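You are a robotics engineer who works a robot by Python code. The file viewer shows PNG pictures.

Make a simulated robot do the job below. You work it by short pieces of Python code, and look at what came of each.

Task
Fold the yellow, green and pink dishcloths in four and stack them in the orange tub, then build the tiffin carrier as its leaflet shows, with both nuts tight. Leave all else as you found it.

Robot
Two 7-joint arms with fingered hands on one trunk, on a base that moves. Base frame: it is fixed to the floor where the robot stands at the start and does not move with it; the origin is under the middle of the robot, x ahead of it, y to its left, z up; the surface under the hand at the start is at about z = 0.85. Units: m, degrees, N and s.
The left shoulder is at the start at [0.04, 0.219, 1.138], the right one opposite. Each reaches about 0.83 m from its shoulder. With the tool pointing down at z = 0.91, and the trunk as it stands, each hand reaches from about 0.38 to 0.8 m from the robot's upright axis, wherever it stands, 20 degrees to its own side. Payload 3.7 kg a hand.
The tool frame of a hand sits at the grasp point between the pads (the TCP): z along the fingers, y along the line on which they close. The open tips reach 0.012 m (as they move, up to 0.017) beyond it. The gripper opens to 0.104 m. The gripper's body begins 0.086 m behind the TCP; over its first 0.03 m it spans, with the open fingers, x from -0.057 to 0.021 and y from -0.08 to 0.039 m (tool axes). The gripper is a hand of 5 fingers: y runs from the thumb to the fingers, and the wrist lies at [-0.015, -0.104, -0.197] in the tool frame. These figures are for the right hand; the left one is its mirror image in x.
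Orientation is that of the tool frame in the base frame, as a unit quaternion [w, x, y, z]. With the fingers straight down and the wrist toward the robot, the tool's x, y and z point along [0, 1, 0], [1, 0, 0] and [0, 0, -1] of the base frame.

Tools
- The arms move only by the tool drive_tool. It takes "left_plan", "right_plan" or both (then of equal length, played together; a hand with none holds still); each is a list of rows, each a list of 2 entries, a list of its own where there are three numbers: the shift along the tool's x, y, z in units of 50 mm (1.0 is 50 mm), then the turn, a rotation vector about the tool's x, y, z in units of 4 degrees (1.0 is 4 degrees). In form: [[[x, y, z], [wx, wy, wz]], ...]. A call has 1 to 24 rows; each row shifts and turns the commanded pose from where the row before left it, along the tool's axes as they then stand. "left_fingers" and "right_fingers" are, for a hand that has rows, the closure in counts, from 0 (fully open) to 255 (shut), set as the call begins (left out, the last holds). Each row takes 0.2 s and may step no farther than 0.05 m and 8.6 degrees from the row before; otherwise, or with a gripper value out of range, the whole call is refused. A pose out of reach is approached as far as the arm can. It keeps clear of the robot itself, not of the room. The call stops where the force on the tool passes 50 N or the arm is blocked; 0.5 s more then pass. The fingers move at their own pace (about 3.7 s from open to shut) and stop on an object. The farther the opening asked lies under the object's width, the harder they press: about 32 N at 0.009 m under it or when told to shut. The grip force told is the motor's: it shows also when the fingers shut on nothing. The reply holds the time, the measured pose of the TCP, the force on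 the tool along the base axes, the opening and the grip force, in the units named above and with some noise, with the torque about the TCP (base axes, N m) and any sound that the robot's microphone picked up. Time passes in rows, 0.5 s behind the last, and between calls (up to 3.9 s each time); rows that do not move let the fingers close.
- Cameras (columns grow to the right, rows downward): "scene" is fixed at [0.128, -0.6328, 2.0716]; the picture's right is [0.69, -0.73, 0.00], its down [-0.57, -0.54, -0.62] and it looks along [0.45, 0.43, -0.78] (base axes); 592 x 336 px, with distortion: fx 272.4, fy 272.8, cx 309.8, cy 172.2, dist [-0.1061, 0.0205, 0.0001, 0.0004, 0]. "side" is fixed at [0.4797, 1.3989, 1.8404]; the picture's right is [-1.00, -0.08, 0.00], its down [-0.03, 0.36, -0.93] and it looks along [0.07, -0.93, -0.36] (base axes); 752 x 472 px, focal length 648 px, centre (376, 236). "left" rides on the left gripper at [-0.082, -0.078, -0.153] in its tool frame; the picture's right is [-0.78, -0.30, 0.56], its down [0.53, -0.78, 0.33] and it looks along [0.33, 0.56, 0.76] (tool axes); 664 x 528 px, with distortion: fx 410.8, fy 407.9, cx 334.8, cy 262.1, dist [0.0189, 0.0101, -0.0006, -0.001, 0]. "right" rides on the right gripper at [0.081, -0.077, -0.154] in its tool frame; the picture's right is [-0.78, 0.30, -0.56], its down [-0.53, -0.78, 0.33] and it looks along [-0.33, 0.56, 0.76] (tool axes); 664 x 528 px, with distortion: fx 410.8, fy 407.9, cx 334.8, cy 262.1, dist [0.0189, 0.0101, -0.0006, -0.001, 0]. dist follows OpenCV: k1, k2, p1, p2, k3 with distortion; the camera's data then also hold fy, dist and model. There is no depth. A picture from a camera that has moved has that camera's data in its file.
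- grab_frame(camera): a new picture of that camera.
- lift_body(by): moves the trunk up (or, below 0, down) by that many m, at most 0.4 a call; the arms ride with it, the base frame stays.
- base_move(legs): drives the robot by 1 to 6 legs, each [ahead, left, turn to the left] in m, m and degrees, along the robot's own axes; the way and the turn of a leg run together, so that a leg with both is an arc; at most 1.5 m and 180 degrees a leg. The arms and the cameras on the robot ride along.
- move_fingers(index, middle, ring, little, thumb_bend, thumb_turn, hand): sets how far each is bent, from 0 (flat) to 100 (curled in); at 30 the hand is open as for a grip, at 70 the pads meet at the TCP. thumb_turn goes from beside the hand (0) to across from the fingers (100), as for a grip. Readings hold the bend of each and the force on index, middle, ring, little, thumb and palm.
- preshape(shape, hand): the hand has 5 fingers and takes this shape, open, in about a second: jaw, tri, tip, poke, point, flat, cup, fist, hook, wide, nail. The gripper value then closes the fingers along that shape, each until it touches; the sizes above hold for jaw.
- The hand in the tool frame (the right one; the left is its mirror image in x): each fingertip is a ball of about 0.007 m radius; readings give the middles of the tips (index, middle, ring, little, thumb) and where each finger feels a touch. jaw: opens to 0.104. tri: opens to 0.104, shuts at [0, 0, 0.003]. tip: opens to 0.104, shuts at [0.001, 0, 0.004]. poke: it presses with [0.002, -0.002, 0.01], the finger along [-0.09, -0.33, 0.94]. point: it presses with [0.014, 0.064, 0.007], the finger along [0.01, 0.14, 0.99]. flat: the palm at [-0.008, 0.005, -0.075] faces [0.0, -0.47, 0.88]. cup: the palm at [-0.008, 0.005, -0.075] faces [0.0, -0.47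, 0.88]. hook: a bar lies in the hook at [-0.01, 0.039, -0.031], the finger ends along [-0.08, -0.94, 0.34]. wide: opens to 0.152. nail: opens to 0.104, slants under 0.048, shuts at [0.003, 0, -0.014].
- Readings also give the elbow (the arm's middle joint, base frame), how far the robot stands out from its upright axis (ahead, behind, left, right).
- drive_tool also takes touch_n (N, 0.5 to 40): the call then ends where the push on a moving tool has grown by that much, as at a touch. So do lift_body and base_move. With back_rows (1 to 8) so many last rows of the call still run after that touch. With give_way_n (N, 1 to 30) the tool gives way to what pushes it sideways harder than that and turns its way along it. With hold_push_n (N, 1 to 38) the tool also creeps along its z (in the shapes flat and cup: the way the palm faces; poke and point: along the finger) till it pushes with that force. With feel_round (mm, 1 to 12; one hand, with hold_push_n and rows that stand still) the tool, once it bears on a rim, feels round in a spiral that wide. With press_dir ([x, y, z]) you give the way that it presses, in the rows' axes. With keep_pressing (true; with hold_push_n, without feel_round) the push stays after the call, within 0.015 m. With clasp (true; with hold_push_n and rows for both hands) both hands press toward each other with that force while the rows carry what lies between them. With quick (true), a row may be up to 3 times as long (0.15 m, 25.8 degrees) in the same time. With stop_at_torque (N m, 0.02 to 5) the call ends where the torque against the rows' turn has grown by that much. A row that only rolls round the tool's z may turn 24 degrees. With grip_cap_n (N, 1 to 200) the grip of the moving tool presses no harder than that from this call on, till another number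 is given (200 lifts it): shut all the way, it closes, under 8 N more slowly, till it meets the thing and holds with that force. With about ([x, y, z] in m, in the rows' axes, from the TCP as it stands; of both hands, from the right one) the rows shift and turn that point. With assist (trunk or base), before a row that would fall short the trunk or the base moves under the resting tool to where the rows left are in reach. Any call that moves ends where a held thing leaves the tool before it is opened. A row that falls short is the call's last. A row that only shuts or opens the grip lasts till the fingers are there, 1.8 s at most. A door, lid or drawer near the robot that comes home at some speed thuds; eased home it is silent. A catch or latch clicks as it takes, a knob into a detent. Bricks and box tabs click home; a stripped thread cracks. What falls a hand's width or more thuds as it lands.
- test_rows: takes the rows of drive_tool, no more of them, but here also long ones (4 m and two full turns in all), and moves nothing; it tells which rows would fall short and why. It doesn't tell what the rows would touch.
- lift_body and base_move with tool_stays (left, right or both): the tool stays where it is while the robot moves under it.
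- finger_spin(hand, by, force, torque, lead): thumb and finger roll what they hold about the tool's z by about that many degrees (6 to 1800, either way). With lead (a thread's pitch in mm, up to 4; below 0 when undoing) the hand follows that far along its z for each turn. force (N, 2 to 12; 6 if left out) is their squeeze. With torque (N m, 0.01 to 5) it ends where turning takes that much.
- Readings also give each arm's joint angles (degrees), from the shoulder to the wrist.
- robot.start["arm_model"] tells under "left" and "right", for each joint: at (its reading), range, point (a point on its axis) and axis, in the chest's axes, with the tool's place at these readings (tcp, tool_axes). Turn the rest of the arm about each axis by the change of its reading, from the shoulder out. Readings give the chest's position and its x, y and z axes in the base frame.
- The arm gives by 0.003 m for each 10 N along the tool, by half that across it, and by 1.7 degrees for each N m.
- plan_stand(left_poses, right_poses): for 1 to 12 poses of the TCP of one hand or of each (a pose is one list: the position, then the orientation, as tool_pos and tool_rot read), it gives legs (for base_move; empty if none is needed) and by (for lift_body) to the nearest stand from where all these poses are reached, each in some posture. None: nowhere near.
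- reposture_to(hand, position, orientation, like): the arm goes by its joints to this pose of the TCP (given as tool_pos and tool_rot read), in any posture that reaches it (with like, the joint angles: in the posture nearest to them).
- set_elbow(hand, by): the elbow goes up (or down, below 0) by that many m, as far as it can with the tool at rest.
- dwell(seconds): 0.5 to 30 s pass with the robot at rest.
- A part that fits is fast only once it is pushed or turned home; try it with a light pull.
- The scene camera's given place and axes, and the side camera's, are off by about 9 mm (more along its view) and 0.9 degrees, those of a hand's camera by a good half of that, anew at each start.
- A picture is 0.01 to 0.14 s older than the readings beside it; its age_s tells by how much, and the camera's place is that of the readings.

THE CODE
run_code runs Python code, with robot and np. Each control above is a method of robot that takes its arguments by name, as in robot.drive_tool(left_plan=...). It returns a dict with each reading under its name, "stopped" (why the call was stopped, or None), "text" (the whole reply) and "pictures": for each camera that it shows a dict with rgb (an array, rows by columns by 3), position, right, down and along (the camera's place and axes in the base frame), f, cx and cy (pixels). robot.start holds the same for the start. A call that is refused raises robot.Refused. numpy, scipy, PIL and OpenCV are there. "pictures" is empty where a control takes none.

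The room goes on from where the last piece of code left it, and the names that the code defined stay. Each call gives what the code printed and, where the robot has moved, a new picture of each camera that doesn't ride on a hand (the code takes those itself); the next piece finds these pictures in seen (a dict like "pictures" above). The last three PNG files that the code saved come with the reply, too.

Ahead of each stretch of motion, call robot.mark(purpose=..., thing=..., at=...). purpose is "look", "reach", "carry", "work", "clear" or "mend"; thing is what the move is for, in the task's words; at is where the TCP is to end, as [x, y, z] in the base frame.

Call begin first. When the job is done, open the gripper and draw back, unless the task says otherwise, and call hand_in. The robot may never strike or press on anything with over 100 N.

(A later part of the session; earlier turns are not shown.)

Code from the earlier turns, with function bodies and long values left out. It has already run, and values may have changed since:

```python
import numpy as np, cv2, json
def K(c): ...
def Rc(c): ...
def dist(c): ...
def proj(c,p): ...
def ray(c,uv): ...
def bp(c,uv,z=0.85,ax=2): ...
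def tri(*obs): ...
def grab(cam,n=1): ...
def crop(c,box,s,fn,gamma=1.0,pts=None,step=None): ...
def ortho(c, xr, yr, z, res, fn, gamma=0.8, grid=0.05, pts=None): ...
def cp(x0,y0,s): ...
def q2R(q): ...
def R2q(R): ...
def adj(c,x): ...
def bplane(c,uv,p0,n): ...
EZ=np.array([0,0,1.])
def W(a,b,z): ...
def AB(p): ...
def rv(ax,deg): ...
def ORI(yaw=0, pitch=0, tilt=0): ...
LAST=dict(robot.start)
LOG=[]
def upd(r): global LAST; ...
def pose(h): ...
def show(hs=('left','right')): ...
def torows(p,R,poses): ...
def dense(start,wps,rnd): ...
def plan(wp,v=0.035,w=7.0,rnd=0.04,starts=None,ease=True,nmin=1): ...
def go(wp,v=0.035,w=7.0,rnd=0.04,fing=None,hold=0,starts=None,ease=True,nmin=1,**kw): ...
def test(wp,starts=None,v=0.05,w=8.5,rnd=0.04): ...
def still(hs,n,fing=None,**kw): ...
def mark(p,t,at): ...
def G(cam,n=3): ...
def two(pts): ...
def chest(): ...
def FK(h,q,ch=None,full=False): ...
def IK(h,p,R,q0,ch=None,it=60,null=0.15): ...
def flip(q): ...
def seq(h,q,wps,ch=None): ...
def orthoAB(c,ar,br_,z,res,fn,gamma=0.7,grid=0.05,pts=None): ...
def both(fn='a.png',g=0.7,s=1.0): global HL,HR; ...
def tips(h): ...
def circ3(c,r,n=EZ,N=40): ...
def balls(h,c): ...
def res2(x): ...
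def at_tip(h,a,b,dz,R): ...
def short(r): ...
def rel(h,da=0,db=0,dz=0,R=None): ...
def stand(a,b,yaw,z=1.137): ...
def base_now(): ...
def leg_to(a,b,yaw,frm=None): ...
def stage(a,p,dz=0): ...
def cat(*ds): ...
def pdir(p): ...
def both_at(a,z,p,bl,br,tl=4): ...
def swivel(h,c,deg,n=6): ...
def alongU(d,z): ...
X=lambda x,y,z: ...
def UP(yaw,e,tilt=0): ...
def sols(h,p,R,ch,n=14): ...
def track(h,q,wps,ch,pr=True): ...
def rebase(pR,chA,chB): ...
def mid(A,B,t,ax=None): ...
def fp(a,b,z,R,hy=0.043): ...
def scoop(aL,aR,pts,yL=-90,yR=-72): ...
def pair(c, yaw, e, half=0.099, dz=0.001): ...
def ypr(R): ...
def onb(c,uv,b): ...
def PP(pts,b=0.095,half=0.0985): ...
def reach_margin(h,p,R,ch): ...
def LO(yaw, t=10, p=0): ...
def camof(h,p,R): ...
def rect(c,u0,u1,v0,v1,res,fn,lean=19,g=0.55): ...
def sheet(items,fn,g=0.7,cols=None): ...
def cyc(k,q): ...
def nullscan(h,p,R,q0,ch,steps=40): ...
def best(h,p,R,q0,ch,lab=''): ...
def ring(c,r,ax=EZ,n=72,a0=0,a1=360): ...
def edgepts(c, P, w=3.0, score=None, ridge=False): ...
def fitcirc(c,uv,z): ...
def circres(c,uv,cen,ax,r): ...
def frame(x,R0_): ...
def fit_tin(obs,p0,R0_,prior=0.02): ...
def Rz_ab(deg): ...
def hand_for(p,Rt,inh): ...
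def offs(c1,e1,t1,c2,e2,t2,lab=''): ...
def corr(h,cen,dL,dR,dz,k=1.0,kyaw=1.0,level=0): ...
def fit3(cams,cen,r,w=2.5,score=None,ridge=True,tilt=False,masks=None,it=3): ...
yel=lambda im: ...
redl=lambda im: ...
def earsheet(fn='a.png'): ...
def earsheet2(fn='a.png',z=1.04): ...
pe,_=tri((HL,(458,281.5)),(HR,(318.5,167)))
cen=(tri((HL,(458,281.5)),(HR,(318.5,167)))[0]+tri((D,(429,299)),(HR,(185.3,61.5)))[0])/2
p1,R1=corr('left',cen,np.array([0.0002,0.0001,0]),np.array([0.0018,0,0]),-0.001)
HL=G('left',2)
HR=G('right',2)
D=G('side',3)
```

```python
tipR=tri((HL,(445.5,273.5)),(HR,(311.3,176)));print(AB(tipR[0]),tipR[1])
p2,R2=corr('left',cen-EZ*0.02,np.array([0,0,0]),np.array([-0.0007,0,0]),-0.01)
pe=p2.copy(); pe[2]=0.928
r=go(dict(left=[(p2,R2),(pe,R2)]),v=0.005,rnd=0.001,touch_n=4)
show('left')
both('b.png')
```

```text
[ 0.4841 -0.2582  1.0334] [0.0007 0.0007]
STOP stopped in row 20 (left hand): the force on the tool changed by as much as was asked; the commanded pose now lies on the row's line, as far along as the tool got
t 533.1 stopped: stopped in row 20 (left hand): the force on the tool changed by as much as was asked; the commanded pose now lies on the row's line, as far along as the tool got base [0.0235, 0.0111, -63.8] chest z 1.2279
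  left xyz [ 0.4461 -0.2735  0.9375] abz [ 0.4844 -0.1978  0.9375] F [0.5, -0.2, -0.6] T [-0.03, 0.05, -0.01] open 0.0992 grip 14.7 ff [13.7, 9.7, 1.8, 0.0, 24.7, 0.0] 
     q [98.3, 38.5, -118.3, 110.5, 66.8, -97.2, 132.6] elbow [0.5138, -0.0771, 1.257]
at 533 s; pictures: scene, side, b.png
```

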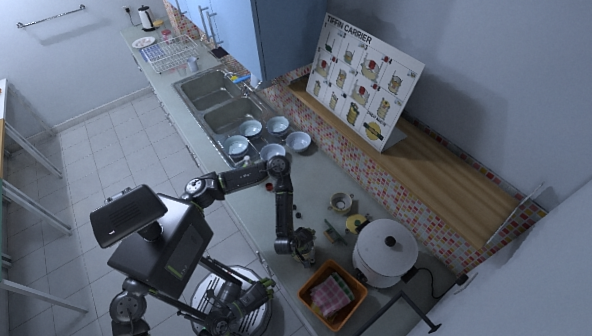

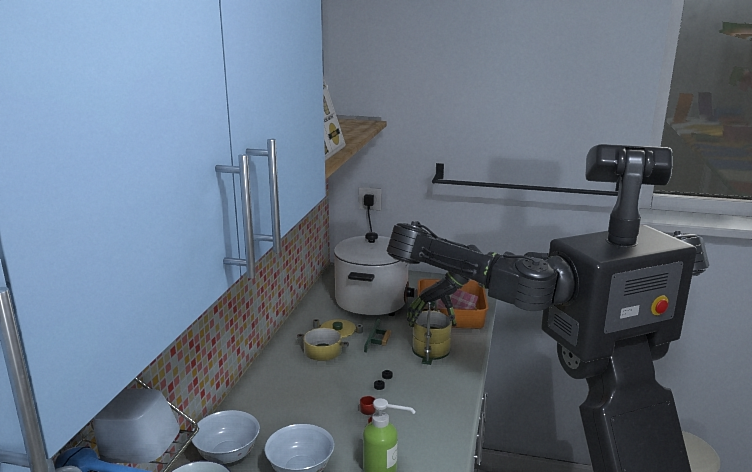

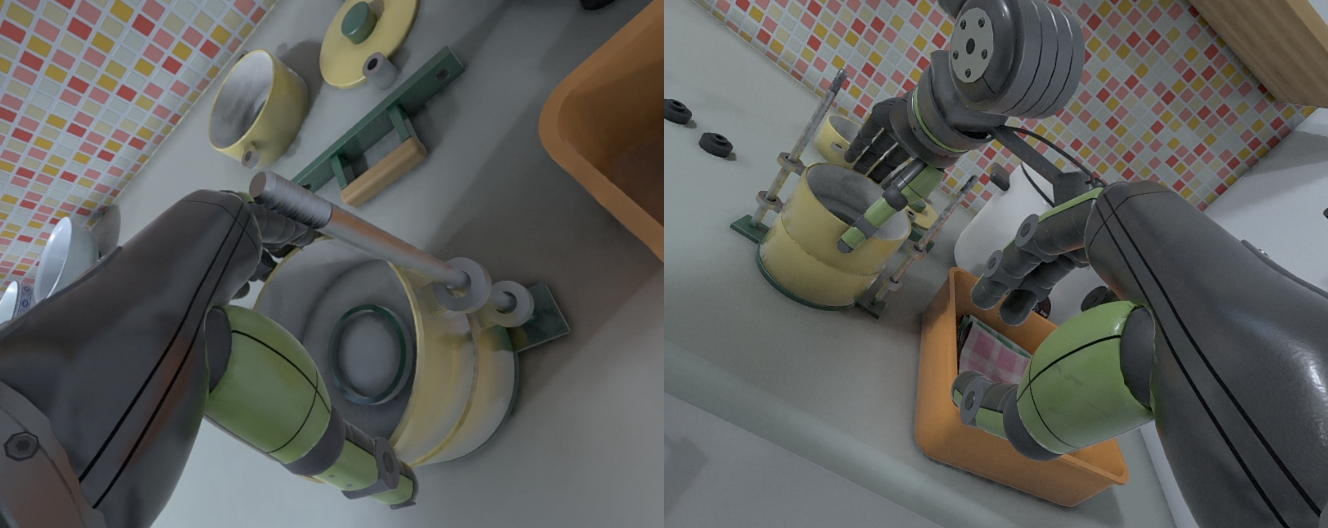

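```python
HL=G('left',3);HR=G('right',3);D=G('side',4)
sheet([(HL,(470,380),100,3.5),(HR,(165,235),100,3.5)],'a.png',cols=2)
sheet([(D,(432,335),35,10)],'c.png')
print(LAST['text'])
```

```text
clock: 533.1
left_tool_pos: [0.4461, -0.2735, 0.9375]
left_tool_rot: [-0.056, 0.718, 0.692, 0.052]
left_ft_force: [0.5, -0.2, -0.6]
left_ft_torque: [-0.03, 0.05, -0.01]
left_opening: 0.0992
left_gripper_force: 14.7
left_shape: wide
left_bend: [30.0, 31.0, 33.0, 36.0, 35.0, 97.0]
left_finger forces: [13.7, 9.7, 1.8, 0.0, 24.7, 0.0]
left_fingertips: [[-0.0067, 0.0602, 0.0017], [0.0104, 0.0576, 0.0045], [0.027, 0.0549, 0.0007], [0.0438, 0.0515, -0.0163], [-0.0004, -0.0617, 0.0003]]
left_touch: [[-0.0075, 0.0505, -0.0159], [0.0109, 0.0543, 0.0045], [0.0249, 0.0509, 0.0009], -, [0.0, -0.0541, -0.011]]
left_joint angles: [98.3, 38.5, -118.3, 110.5, 66.8, -97.2, 132.6]
left_elbow: [0.5138, -0.0771, 1.257]
right_tool_pos: [0.2004, -0.3262, 1.0344]
right_tool_rot: [0.202, 0.704, 0.654, 0.189]
right_ft_force: [0.4, 0.3, 0.1]
right_ft_torque: [-0.03, 0.05, -0.04]
right_opening: 0.0287
right_gripper_force: 0.1
right_shape: tri
right_bend: [59.0, 59.0, 95.0, 96.0, 59.0, 100.0]
right_finger forces: [0.0, 0.0, 0.0, 0.1, 0.0, 0.0]
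right_fingertips: [[0.0086, 0.0214, 0.0039], [-0.0081, 0.0223, 0.0039], [-0.0253, -0.0069, -0.0549], [-0.0367, -0.0073, -0.0621], [-0.0002, -0.0217, 0.0027]]
right_joint angles: [60.6, 50.0, -77.2, 135.0, 30.6, -34.7, 42.1]
right_elbow: [-0.2781, -0.3979, 1.1252]
left joints allow a turn about the tool's z of: [270.0, -60.0]
trunk travel left (down, up): [-0.466, 0.006]
robot x, y, heading: [0.0235, 0.0111, -63.8]
stands out: [0.49, 0.29, 0.48, 0.52]
chest position: [0.0226, 0.0077, 1.2279]
chest axes: [[0.4452, -0.8954, -0.0027], [0.8954, 0.4452, -0.0001], [0.0013, -0.0024, 1.0]]
stopped in row 20 (left hand): the force on the tool changed by as much as was asked; the commanded pose now lies on the row's line, as far along as the tool got
at 533 s; pictures: a.png, _x.png, c.png
```

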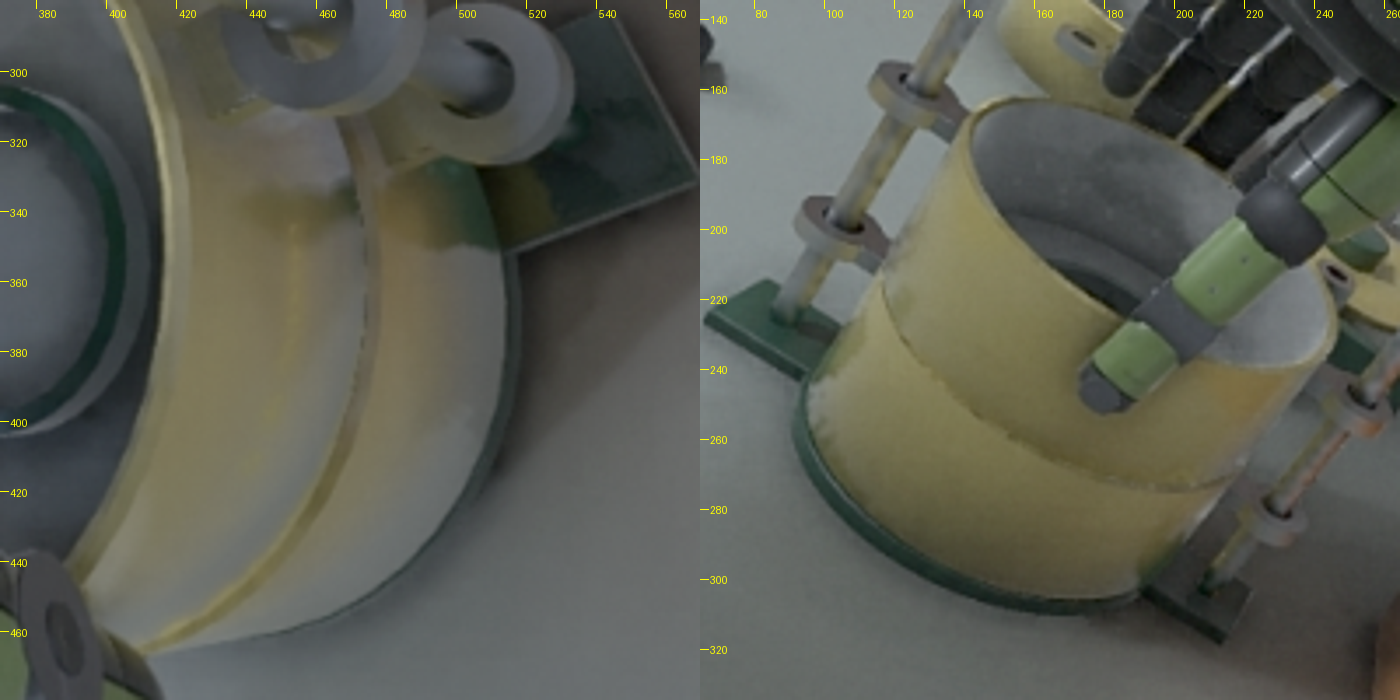

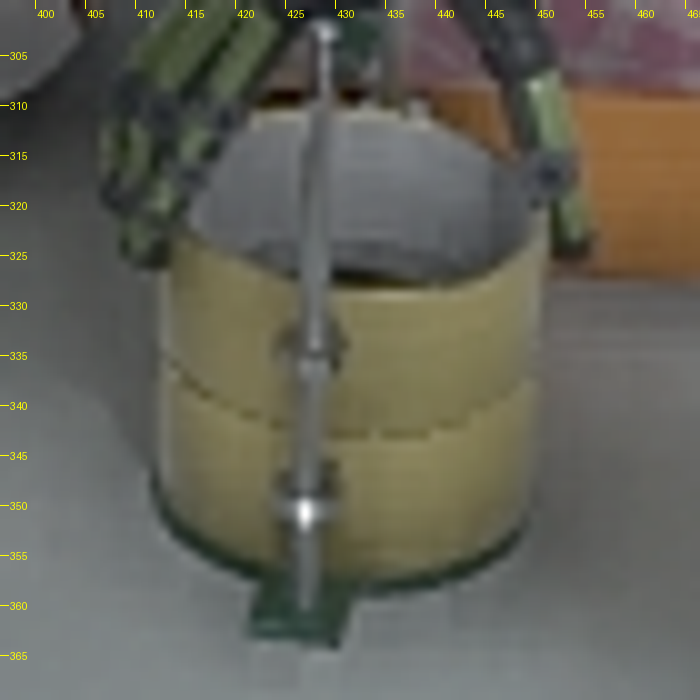

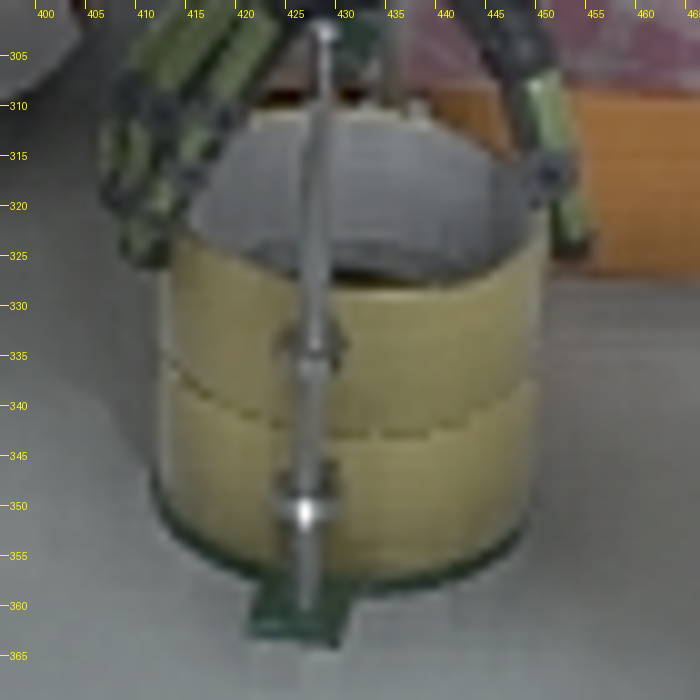

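```python
p,R=pose('left')
r=go(dict(left=[(p-EZ*0.005,R)]),v=0.001,ease=False,touch_n=3)
show('left')
HL=G('left',3);HR=G('right',3)
sheet([(HL,(470,380),100,3.5),(HR,(165,235),100,3.5)],'a.png',cols=2)
```

```text
STOP stopped in row 4 (left hand): the force on the tool changed by as much as was asked; the commanded pose now lies on the row's line, as far along as the tool got
t 534.3 stopped: stopped in row 4 (left hand): the force on the tool changed by as much as was asked; the commanded pose now lies on the row's line, as far along as the tool got base [0.0235, 0.0111, -63.8] chest z 1.2279
  left xyz [ 0.4454 -0.2734  0.9371] abz [ 0.4837 -0.1978  0.9371] F [0.8, 0.2, -0.1] T [0.01, 0.13, -0.01] open 0.098 grip 15.3 ff [13.9, 8.8, 2.2, 0.0, 24.3, 0.0] 
     q [98.2, 38.4, -118.2, 110.4, 66.7, -97.3, 132.5] elbow [0.5141, -0.0769, 1.2559]
at 534 s; pictures: scene, side, _x.png, a.png
```

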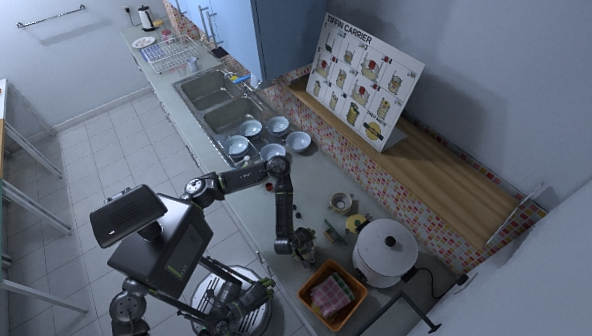

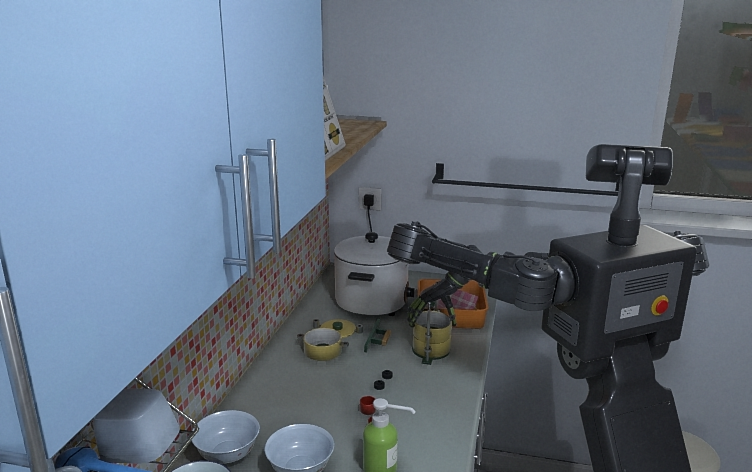

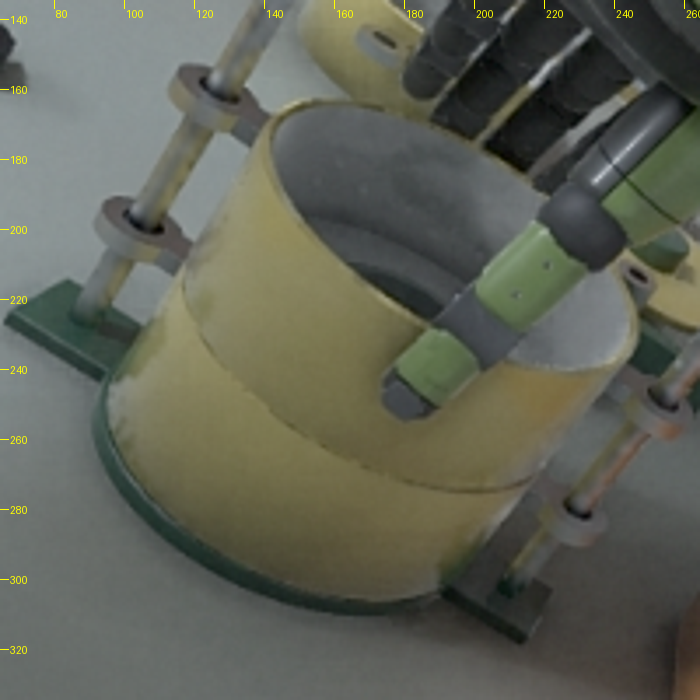

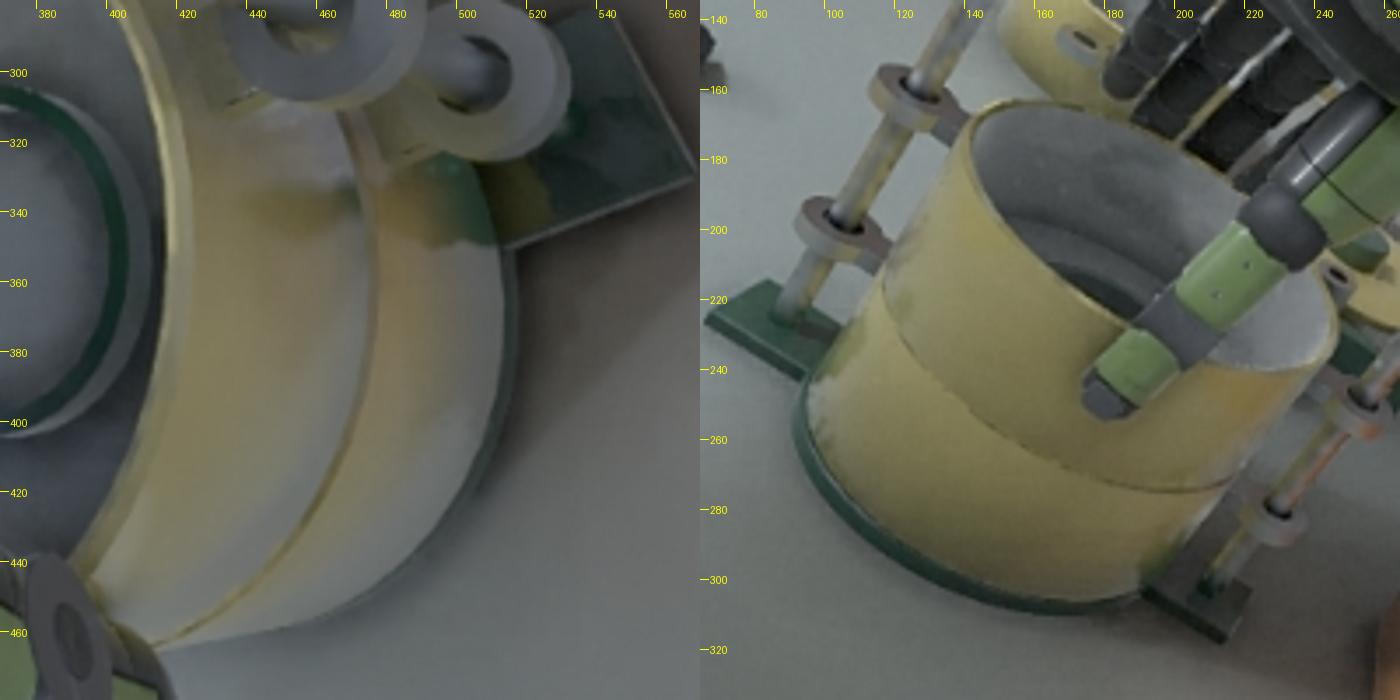

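```python
for i,x in enumerate(LOG[-30:]):
    if 'left_tool_pos' in x:
        R=q2R(x['left_tool_rot']); y,z=ypr(R)
        print(i,x['clock'],x['left_shape'],AB(np.array(x['left_tool_pos'])),'y',y,'z',z,'op',x['left_opening'],'g',x['left_gripper_force'],np.round(x['left_joint angles']),'elb',np.round(AB(np.array(x['left_elbow'])),2),x['chest position'][2])
l=[tri((HR,(125,158.5)),(D,(428,334))),tri((HR,(103.5,197)),(D,(427,348.5)))]
print([(AB(a),b) for a,b in l])
l=[tri((HR,(253.5,247.5)),(HL,(458,281))),tri((HR,(229.5,280.5)),(HL,(503,301)))]
print([(AB(a),b) for a,b in l])
```

```text
0 449.2 tri [0.3389 0.3498 1.12  ] y [ 0.64 -0.76  0.09] z [ 0.06 -0.07 -1.  ] op 0.0954 g 0.0 [104.  76. -92. 101. 114. -62. -27.] elb [0.   0.56 1.25] 1.2295
1 452.4 tri [ 0.5492 -0.1833  1.1206] y [-0.24 -0.97  0.09] z [-0.02 -0.09 -1.  ] op 0.0954 g 0.0 [104.  76. -92. 101. 114. -62. -27.] elb [0.52 0.21 1.25] 1.2294
2 462.1 wide [ 0.5498 -0.1842  1.1199] y [-0.24 -0.97  0.09] z [-0.02 -0.09 -1.  ] op 0.1512 g 0.1 [104.  76. -92. 101. 114. -62. -27.] elb [0.52 0.21 1.25] 1.2293
3 465.4 wide [0.7991 0.1783 0.9551] y [ 0.19 -0.98 -0.  ] z [ 0.17  0.03 -0.98] op 0.1224 g 0.0 [  98.   95. -115.   51.  138.  -59.  -88.] elb [0.47 0.3  1.22] 1.2296
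4 467.4 wide [0.7986 0.1715 0.8822] y [ 0.2  -0.98  0.  ] z [ 0.17  0.03 -0.99] op 0.1224 g 0.1 [  52.   87.  -91.   44.  163.  -52. -103.] elb [0.49 0.27 1.21] 1.2291
5 469.9 wide [0.7986 0.1725 0.8839] y [ 0.2  -0.98  0.  ] z [ 0.17  0.03 -0.99] op 0.107 g 14.7 [  52.   87.  -91.   44.  163.  -52. -103.] elb [0.49 0.27 1.21] 1.229
6 471.5 wide [0.7747 0.1593 0.958 ] y [ 0.24 -0.97  0.  ] z [ 0.17  0.04 -0.99] op 0.1072 g 15.2 [ 55. 101. -82.  66. 144. -47. -83.] elb [0.46 0.32 1.25] 1.2291
7 475.9 wide [ 0.4905 -0.2004  1.0552] y [ 0.99  0.16 -0.  ] z [-0.03  0.16 -0.99] op 0.1074 g 15.1 [-55. 146.  50. 111.  87. -94. 127.] elb [0.49 0.02 1.38] 1.2299
8 476.9 wide [ 0.4848 -0.1989  1.0414] y [ 0.99  0.15 -0.  ] z [-0.03  0.16 -0.99] op 0.1072 g 15.0 [-57. 147.  49. 112.  86. -92. 129.] elb [0.49 0.01 1.37] 1.2299
9 478.7 wide [ 0.4854 -0.1994  1.0187] y [ 0.99  0.15 -0.  ] z [-0.03  0.16 -0.99] op 0.1085 g 14.6 [-60. 147.  49. 112.  84. -91. 131.] elb [0.49 0.   1.36] 1.2293
10 487.2 wide [ 0.4846 -0.1994  0.8875] y [ 0.99  0.15 -0.  ] z [-0.03  0.16 -0.99] op 0.1085 g 15.5 [-61. 147.  50. 111.  83. -92. 131.] elb [0.49 0.   1.22] 1.0992
11 488.6 wide [ 0.4844 -0.1995  0.8875] y [ 0.99  0.15 -0.  ] z [-0.03  0.16 -0.99] op 0.1256 g 0.1 [-61. 147.  50. 111.  83. -92. 131.] elb [0.49 0.   1.22] 1.0992
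12 491.7 wide [ 0.5604 -0.0888  1.0748] y [1. 0. 0.] z [ 0.    0.14 -0.99] op 0.1256 g 0.0 [ -21.  124.   40.  116.   88. -100.   92.] elb [0.48 0.19 1.27] 1.0987
13 492.6 tri [ 0.5604 -0.0886  1.0747] y [1. 0. 0.] z [ 0.    0.14 -0.99] op 0.0944 g 0.0 [ -21.  124.   40.  116.   88. -100.   92.] elb [0.48 0.19 1.27] 1.0987
14 495.8 tri [0.6625 0.0154 0.9245] y [ 1.   -0.09  0.  ] z [ 0.01  0.14 -0.99] op 0.064 g 0.0 [-15.  81.  26. 118.  49. -97.  63.] elb [0.48 0.29 1.05] 1.0996
15 498.3 tri [0.6628 0.0152 0.924 ] y [ 1.   -0.09 -0.  ] z [ 0.01  0.14 -0.99] op 0.064 g 0.1 [-17.  77.   6. 114.  36. -81.  74.] elb [0.47 0.29 1.15] 1.2267
16 499.9 tri [0.6681 0.0144 0.8731] y [ 0.93 -0.37 -0.  ] z [ 0.05  0.13 -0.99] op 0.0566 g 0.1 [-26.  73.   9. 110.  32. -62.  59.] elb [0.45 0.31 1.14] 1.2274
17 502.1 tri [0.6683 0.0144 0.8733] y [ 0.93 -0.37 -0.  ] z [ 0.05  0.13 -0.99] op 0.0319 g 5.4 [-26.  73.   9. 110.  33. -62.  59.] elb [0.45 0.31 1.14] 1.2274
18 506.7 tri [ 0.4803 -0.1881  0.9133] y [ 1.   -0.01  0.  ] z [ 0.    0.14 -0.99] op 0.0321 g 7.7 [  73.   45.  -92.  115.   46. -109.  119.] elb [0.52 0.05 1.16] 1.2274
19 509.1 tri [ 0.4837 -0.1875  0.8806] y [ 1.   -0.01  0.  ] z [ 0.    0.14 -0.99] op 0.0333 g 6.9 [  69.   45.  -94.  112.   42. -106.  120.] elb [0.52 0.05 1.14] 1.2274
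20 511.4 tri [ 0.4823 -0.1876  0.8812] y [ 1.   -0.    0.01] z [ 0.01  0.14 -0.99] op 0.0446 g 0.0 [  69.   44.  -94.  112.   42. -106.  120.] elb [0.52 0.05 1.14] 1.2273
21 515.1 tri [0.7859 0.0398 0.9584] y [ 0.12 -0.99  0.  ] z [ 0.17  0.02 -0.99] op 0.0464 g 0.0 [ 76.  88. -90.  64. 127. -50. -71.] elb [0.5  0.27 1.22] 1.2281
22 516.0 wide [0.7861 0.0394 0.9577] y [ 0.12 -0.99  0.  ] z [ 0.17  0.02 -0.99] op 0.1465 g 0.0 [ 76.  88. -90.  64. 127. -50. -71.] elb [0.5  0.27 1.22] 1.2281
23 518.5 wide [0.7789 0.0378 0.8838] y [ 0.12 -0.99 -0.01] z [ 0.17  0.03 -0.98] op 0.1225 g 0.1 [ 66.  84. -94.  62. 139. -40. -81.] elb [0.5  0.25 1.2 ] 1.2281
24 521.0 wide [0.7786 0.0381 0.8864] y [ 0.13 -0.99 -0.01] z [ 0.17  0.04 -0.98] op 0.1058 g 15.0 [ 66.  84. -94.  62. 138. -40. -79.] elb [0.5  0.25 1.21] 1.2281
25 525.9 wide [ 0.4849 -0.1966  1.0574] y [ 0.99  0.15 -0.01] z [-0.03  0.15 -0.99] op 0.0984 g 15.3 [ 108.   42. -107.  113.   77. -110.  125.] elb [0.52 0.03 1.3 ] 1.2288
26 526.9 wide [ 0.4855 -0.1968  1.0431] y [ 0.99  0.13 -0.01] z [-0.03  0.15 -0.99] op 0.098 g 15.1 [ 111.   41. -113.  113.   78. -105.  126.] elb [0.52 0.03 1.31] 1.229
27 528.6 wide [ 0.4843 -0.197   1.0225] y [ 0.99  0.12 -0.01] z [-0.03  0.15 -0.99] op 0.099 g 15.2 [ 108.   41. -114.  113.   75. -104.  127.] elb [0.52 0.03 1.3 ] 1.2289
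28 533.1 wide [ 0.4844 -0.1978  0.9375] y [ 0.99  0.13 -0.01] z [-0.03  0.15 -0.99] op 0.0992 g 14.7 [  98.   38. -118.  110.   67.  -97.  133.] elb [0.52 0.01 1.26] 1.2279
29 534.3 wide [ 0.4837 -0.1978  0.9371] y [ 0.99  0.12 -0.01] z [-0.03  0.15 -0.99] op 0.098 g 15.3 [  98.   38. -118.  110.   67.  -97.  132.] elb [0.52 0.01 1.26] 1.2279
[(array([ 0.4808, -0.1159,  0.9381]), array([0.0006, 0.0006])), (array([ 0.4819, -0.1166,  0.8908]), array([0.0011, 0.0011]))]
[(array([ 0.4839, -0.258 ,  0.9365]), array([0.0003, 0.0003])), (array([ 0.4843, -0.2587,  0.8882]), array([0.0015, 0.0015]))]
at 534 s; pictures: none, as the robot has not moved
```

```python
p,R=pose('left')
up=(p+EZ*0.135,R)
wps=[up,(W(0.56,-0.05,1.075),LO(0,8)),(W(0.59,0.141,0.97),LO(-5,8)),(W(0.59,0.141,0.925),LO(-5,8))]
q=track('left',LAST['left_joint angles'],wps+[(W(0.59,0.141,0.872),LO(-5,8))],chest())
test(dict(left=wps));
```

```text
left [ 0.48 -0.2   1.07] [ 113.   41. -111.  112.   80. -107.  124.] err 0.000 step 4 elb [0.52 0.03 1.32] wr [ 0.38 -0.23  1.27]
  left [ 0.56 -0.05  1.08] [ 123.   77. -116.  130.   64. -106.   98.] err 0.000 step 8 elb [0.52 0.22 1.27] wr [ 0.46 -0.06  1.27]
  left [0.59 0.14 0.97] [ 108.  126. -114.  135.   40.  -79.   61.] err 0.000 step 9 elb [0.35 0.4  1.17] wr [0.48 0.14 1.17]
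  left [0.59 0.14 0.92] [ 105.  124. -123.  132.   32.  -72.   68.] err 0.000 step 5 elb [0.35 0.39 1.17] wr [0.48 0.14 1.12]
  left [0.59 0.14 0.87] [ 105.  120. -135.  127.   23.  -65.   77.] err 0.000 step 6 elb [0.37 0.39 1.18] wr [0.48 0.14 1.07]
every row is in reach
left fingertips at the last pose, as now bent (base frame): [[0.661, 0.024, 0.921], [0.663, 0.041, 0.922], [0.664, 0.057, 0.927], [0.664, 0.071, 0.946], [0.545, 0.058, 0.922]]
at 534 s; pictures: scene, side
```

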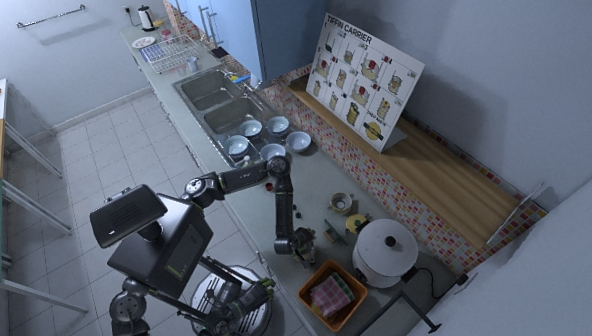

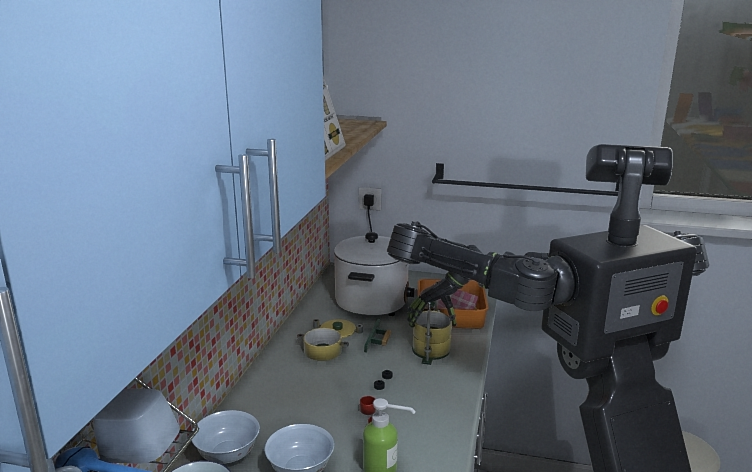

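```python
mark('clear','second tin',up[0])
still('left',4,dict(left=42))
print(LAST['left_opening'],LAST['left_finger forces'])
mark('reach','second cup',W(0.59,0.141,0.872))
r=go(dict(left=wps),v=0.035,rnd=0.025)
show('left'); print(AB(np.array(LAST['left_elbow'])))
upd(robot.preshape(shape='tri',hand='left'))
both('b.png')
```

```text
0.1264 [0.0, 0.0, 0.0, 0.1, 0.1, 0.0]
t 540.7 stopped: None base [0.0235, 0.0111, -63.8] chest z 1.228
  left xyz [0.6041 0.0448 0.9247] abz [0.5889 0.1418 0.9247] F [0.1, 0.1, 0.5] T [0.01, 0.05, -0.02] open 0.1264 grip 0.0 ff [0.0, 0.0, 0.1, 0.1, 0.0, 0.0] 
     q [114.5, 127.7, -127.0, 132.4, 31.1, -76.2, 62.1] elbow [0.397, 0.3321, 1.1419]
[0.3381 0.3919 1.1419]
at 544 s; pictures: scene, side, b.png
```

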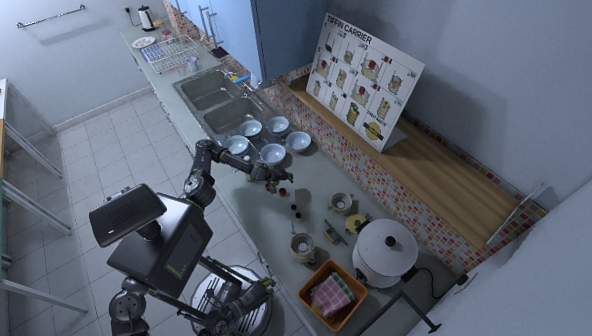

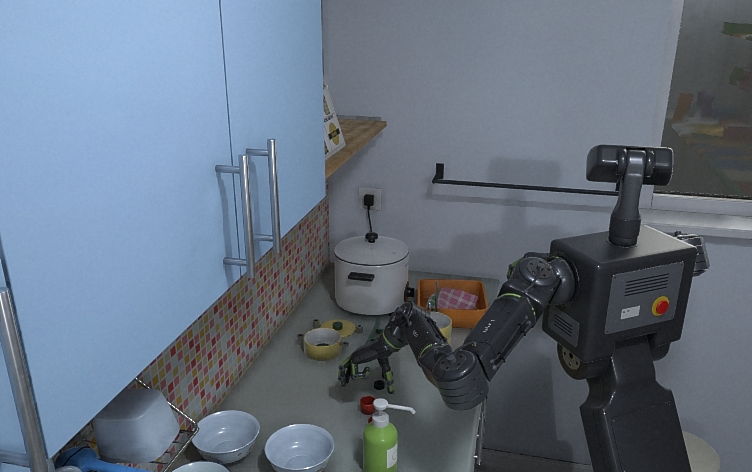

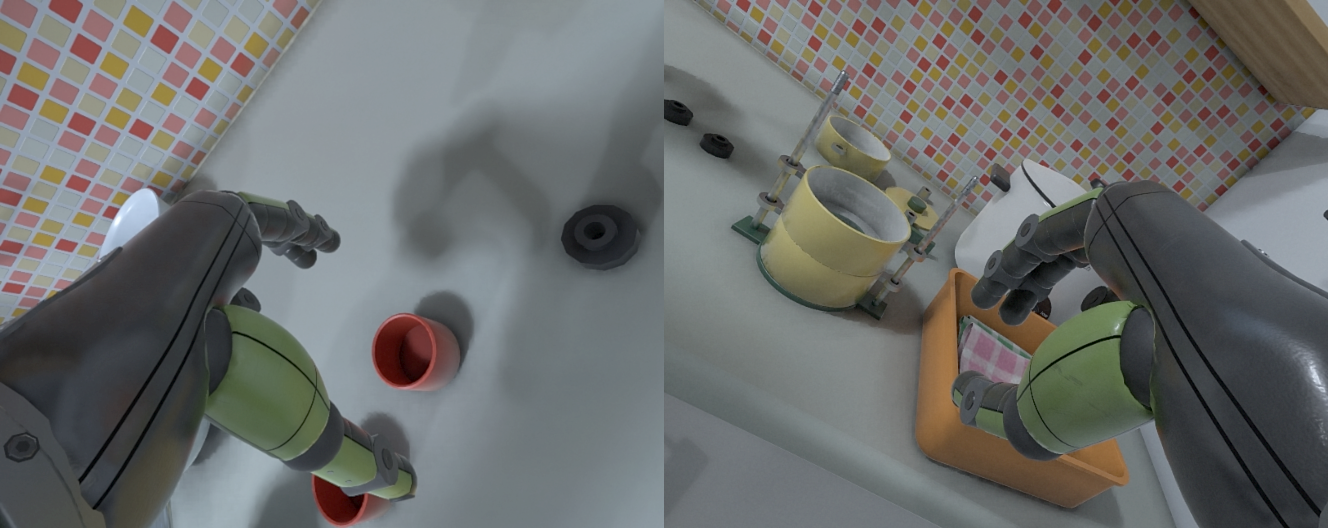

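```python
HL=G('left',4)
sheet([(HL,(415,350),55,6),(HL,(600,235),55,6)],'a.png',g=0.55,cols=2)
```

```text
at 547 s; pictures: _x.png, a.png
```

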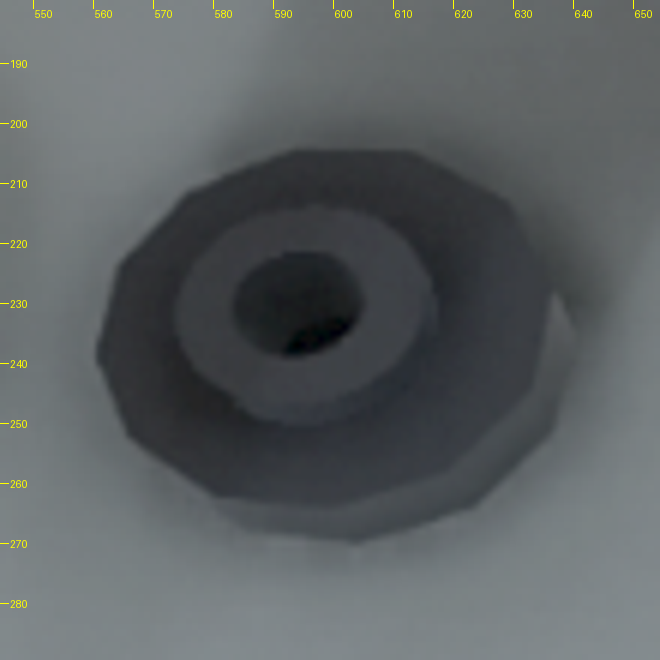

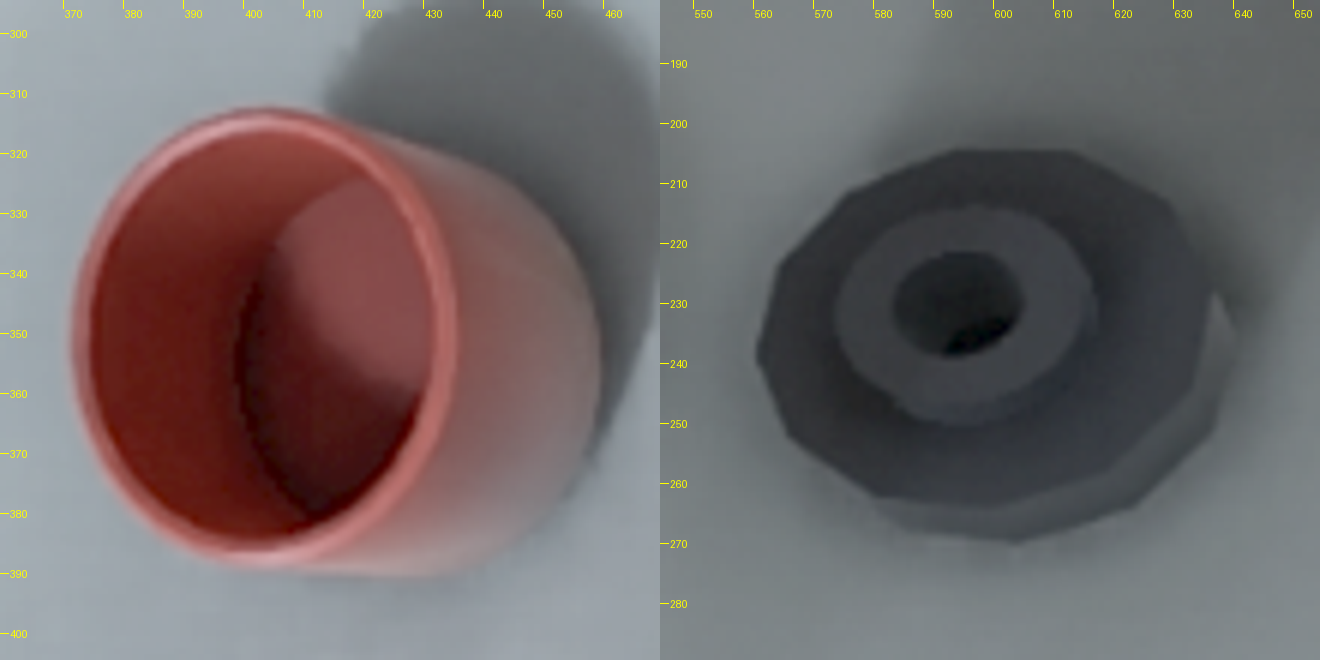

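```python
def cupfit(c,uv0,z=0.878,r=0.02):
    cen=bp(c,uv0,z)[0]
    for k in range(3):
        uv=edgepts(c,ring(cen,r,n=60),3.0,score=lambda im:im[...,0]*1.0-0.3*im[...,2],ridge=True)
        cen,r,sd=fitcirc(c,uv,z)
    return cen,r,sd
cen,r_,sd=cupfit(HL,(403.5,350.5)); print(AB(cen),r_,sd)
print(fitcirc(HL,np.array([(371.3,351),(404,312),(435.7,350),(402,389)]),0.878)[1])
nut_px=np.array([(560.3,238.5),(564,223.5),(575.5,211.5),(594,204.2),(613,204.6),(629.5,213),(636.5,228),(633,244),(619,257.5),(599,264),(580,262),(565.5,252)])
for z in (0.859,0.861,0.863):
    c_,rr,sd=fitcirc(HL,nut_px,z); print(z,AB(c_),rr,sd)
HLnut=HL
c_=fitcirc(HL,nut_px,0.861)[0]
P=AB(bp(HL,nut_px,0.861)-c_); print(np.round(np.degrees(np.arctan2(P[:,1],P[:,0]))%30,1))
crop(HL,(360,295,470,405),6,'a.png',0.55,pts=np.r_[ring(cen,0.021,n=36),ring(cen-EZ*0.028,0.021,n=36)]);
```

```text
[0.5883 0.1415 0.878 ] 0.019344036469187784 0.00016866970231789574
0.020378374725748192
0.859 [0.5856 0.034  0.859 ] 0.014818590466587813 5.947295356711992e-05
0.861 [0.5848 0.0341 0.861 ] 0.01467845391289524 5.8909847090125666e-05
0.863 [0.5841 0.0342 0.863 ] 0.014538317029512691 5.8346759567339615e-05
[26.  25.8 26.9 25.5 26.2 25.8 25.7 27.  26.8 25.9 26.4 24.9]
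at 547 s; pictures: a.png
```

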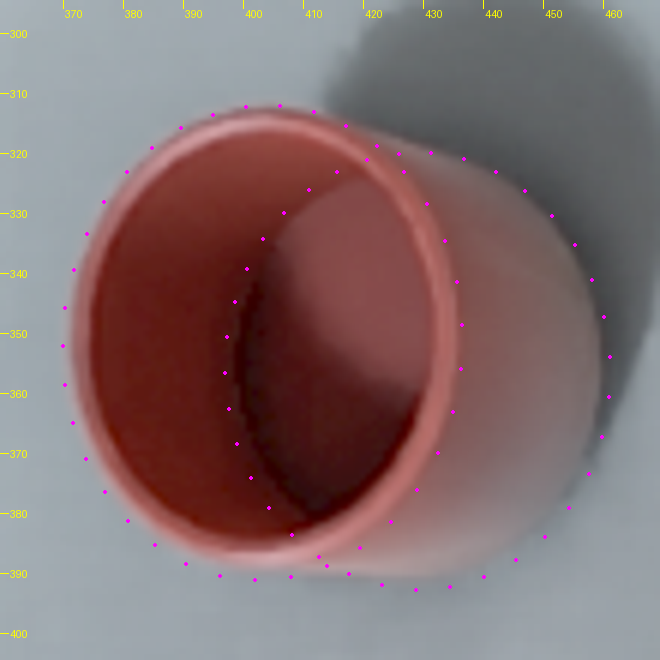

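```python
NUT={'A':dict(p=(0.5848,0.0341),vert=26.0)}
g=(W(0.5883,0.1413,0.872),LO(-5,8))
r=go(dict(left=[g]),v=0.008,fing=dict(left=116),touch_n=5)
show('left')
if not r['stopped']:
    r=still('left',8,dict(left=255),grip_cap_n=8); show('left'); print(LAST['left_fingertips'],LAST['left_touch'])
both('b.png')
```

```text
t 551.3 stopped: None base [0.0235, 0.0111, -63.8] chest z 1.2278
  left xyz [0.6036 0.0443 0.8709] abz [0.5885 0.1413 0.8709] F [0.0, -0.1, 0.5] T [0.03, 0.03, 0.0] open 0.0559 grip 0.0 ff [0.1, 0.0, 0.0, 0.0, 0.0, 0.0] 
     q [116.8, 127.2, -138.7, 127.0, 23.5, -68.9, 66.6] elbow [0.3991, 0.3269, 1.1329]
t 554.1 stopped: None base [0.0235, 0.0111, -63.8] chest z 1.2278
  left xyz [0.6031 0.0442 0.8709] abz [0.588  0.1411 0.8709] F [0.2, -0.1, 0.6] T [0.04, 0.06, 0.0] open 0.0338 grip 6.6 ff [3.0, 2.2, 0.0, 0.1, 5.5, 0.0] 
     q [116.8, 127.3, -138.7, 127.1, 23.4, -68.9, 66.7] elbow [0.3991, 0.3269, 1.1329]
[[-0.0089, 0.0236, 0.004], [0.0084, 0.0216, 0.0042], [0.026, -0.0037, -0.0654], [0.0369, -0.0063, -0.0714], [0.0006, -0.0271, 0.0038]] [[-0.0069, 0.0189, 0.003], [0.0063, 0.0173, 0.0042], None, None, [0.0, -0.0207, 0.003]]
at 554 s; pictures: scene, side, b.png
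```

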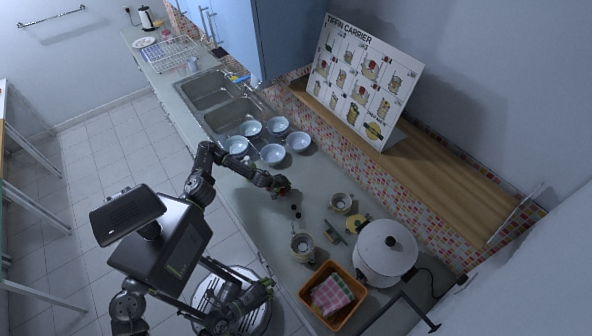

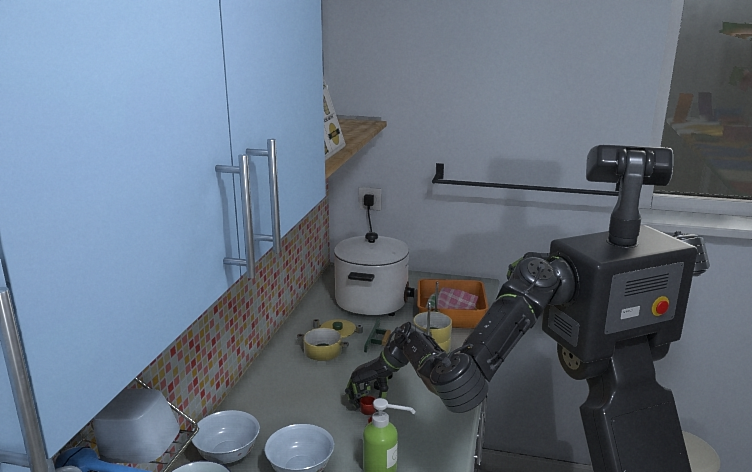

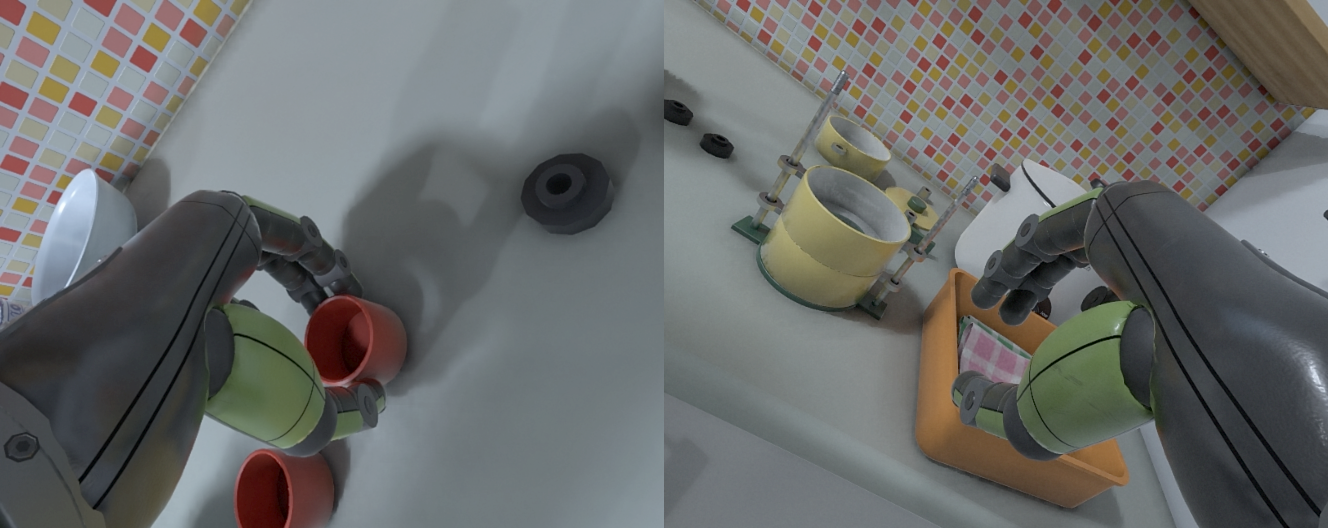

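```python
wps=[(W(0.588,0.141,0.90),LO(-5,8)),(W(0.595,0.0,0.975),LO(0,8)),(W(0.595,-0.187,0.995),LO(0,8)),(W(0.4825,-0.1872,0.992),LO(0,8)),(W(0.4825,-0.1872,0.955),LO(0,8))]
q=track('left',LAST['left_joint angles'],wps+[(W(0.4825,-0.1872,0.926),LO(0,8))],chest())
t=test(dict(left=wps))
if 'every row' in t['text']:
    mark('carry','second cup',W(0.4825,-0.1872,0.926))
    r=go(dict(left=wps),v=0.03,rnd=0.025); show('left')
    both('b.png')
```

```text
left [0.59 0.14 0.9 ] [ 114.  126. -132.  130.   27.  -72.   66.] err 0.000 step 6 elb [0.35 0.39 1.14] wr [0.48 0.14 1.1 ]
  left [0.6  0.   0.98] [ 121.   88. -134.  128.   46.  -91.   95.] err 0.000 step 10 elb [0.49 0.28 1.23] wr [ 0.49 -0.01  1.17]
  left [ 0.6  -0.19  1.  ] [ 107.   50. -120.  102.   63.  -89.  106.] err 0.000 step 10 elb [0.53 0.08 1.28] wr [ 0.49 -0.2   1.19]
  left [ 0.48 -0.19  0.99] [ 105.   43. -116.  117.   67. -100.  125.] err 0.000 step 7 elb [0.52 0.04 1.28] wr [ 0.38 -0.2   1.19]
  left [ 0.48 -0.19  0.96] [ 100.   42. -118.  116.   63.  -97.  128.] err 0.000 step 5 elb [0.53 0.03 1.26] wr [ 0.38 -0.2   1.15]
  left [ 0.48 -0.19  0.93] [  96.   41. -119.  114.   60.  -95.  129.] err 0.000 step 4 elb [0.53 0.02 1.25] wr [ 0.38 -0.2   1.12]
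every row is in reach
left fingertips at the last pose, as now bent (base frame): [[0.467, -0.274, 0.949], [0.468, -0.256, 0.952], [0.443, -0.246, 1.023], [0.443, -0.235, 1.03], [0.418, -0.257, 0.951]]
t 558.7 stopped: None base [0.0235, 0.0111, -63.8] chest z 1.2273
  left xyz [ 0.4451 -0.263   0.9552] abz [ 0.4818 -0.1876  0.9552] F [0.1, 0.1, 0.6] T [0.01, 0.06, -0.02] open 0.0338 grip 7.7 ff [3.8, 3.2, 0.1, 0.0, 7.0, 0.1] 
     q [98.4, 43.0, -115.2, 117.2, 61.9, -99.4, 127.5] elbow [0.5252, -0.0551, 1.2549]
at 559 s; pictures: scene, side, b.png
```

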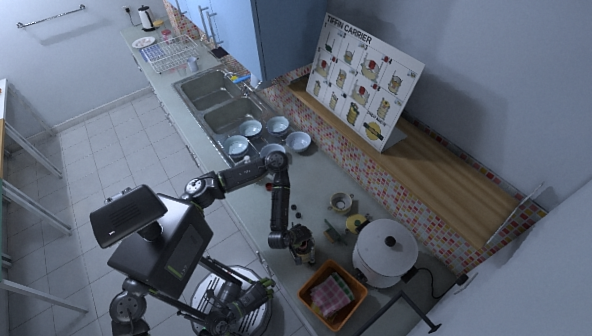

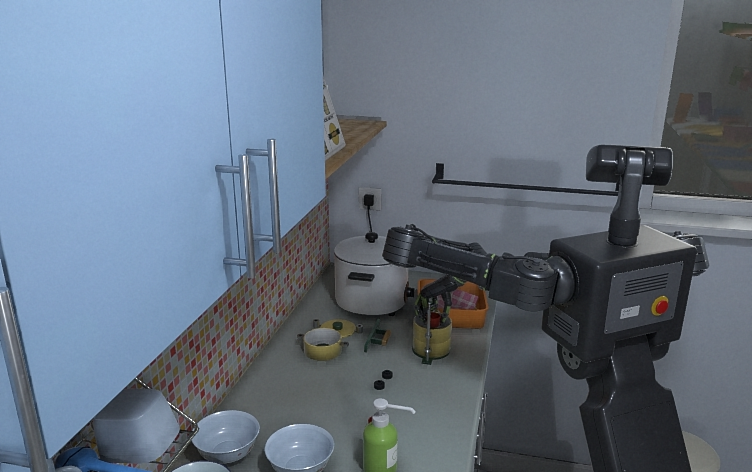

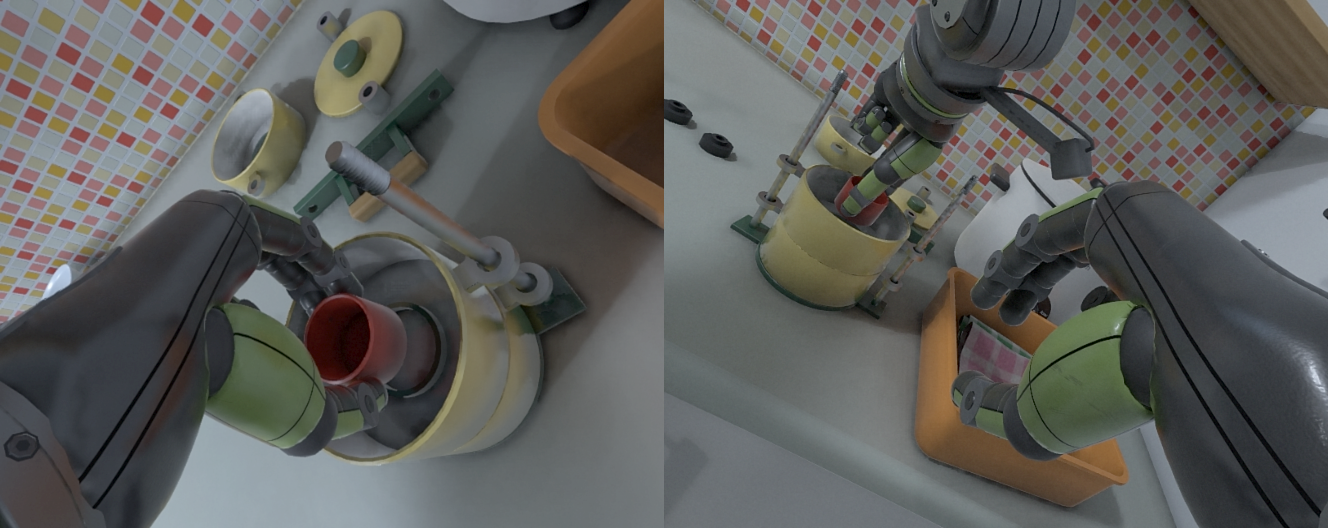

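```python
HL=G('left',4)
p,R=pose('left')
zc=p[2]+0.878-0.8709
cc,rc,sd=cupfit(HL,(339,338),z=zc); print('cup',AB(cc),rc,sd,'tcp',AB(p))
crop(HL,(280,220,500,470),4,'a.png',0.5,pts=np.r_[ring(cc,rc,n=24),ring(W(0.4825,-0.1872,0.9485),0.0545,n=48),ring(W(0.4825,-0.1872,0.912),0.024,n=24)]);
```

```text
cup [ 0.4812 -0.1886  0.9623] 0.019379360928735063 0.0005809817185386753 tcp [ 0.4818 -0.1876  0.9552]
at 559 s; pictures: a.png
```

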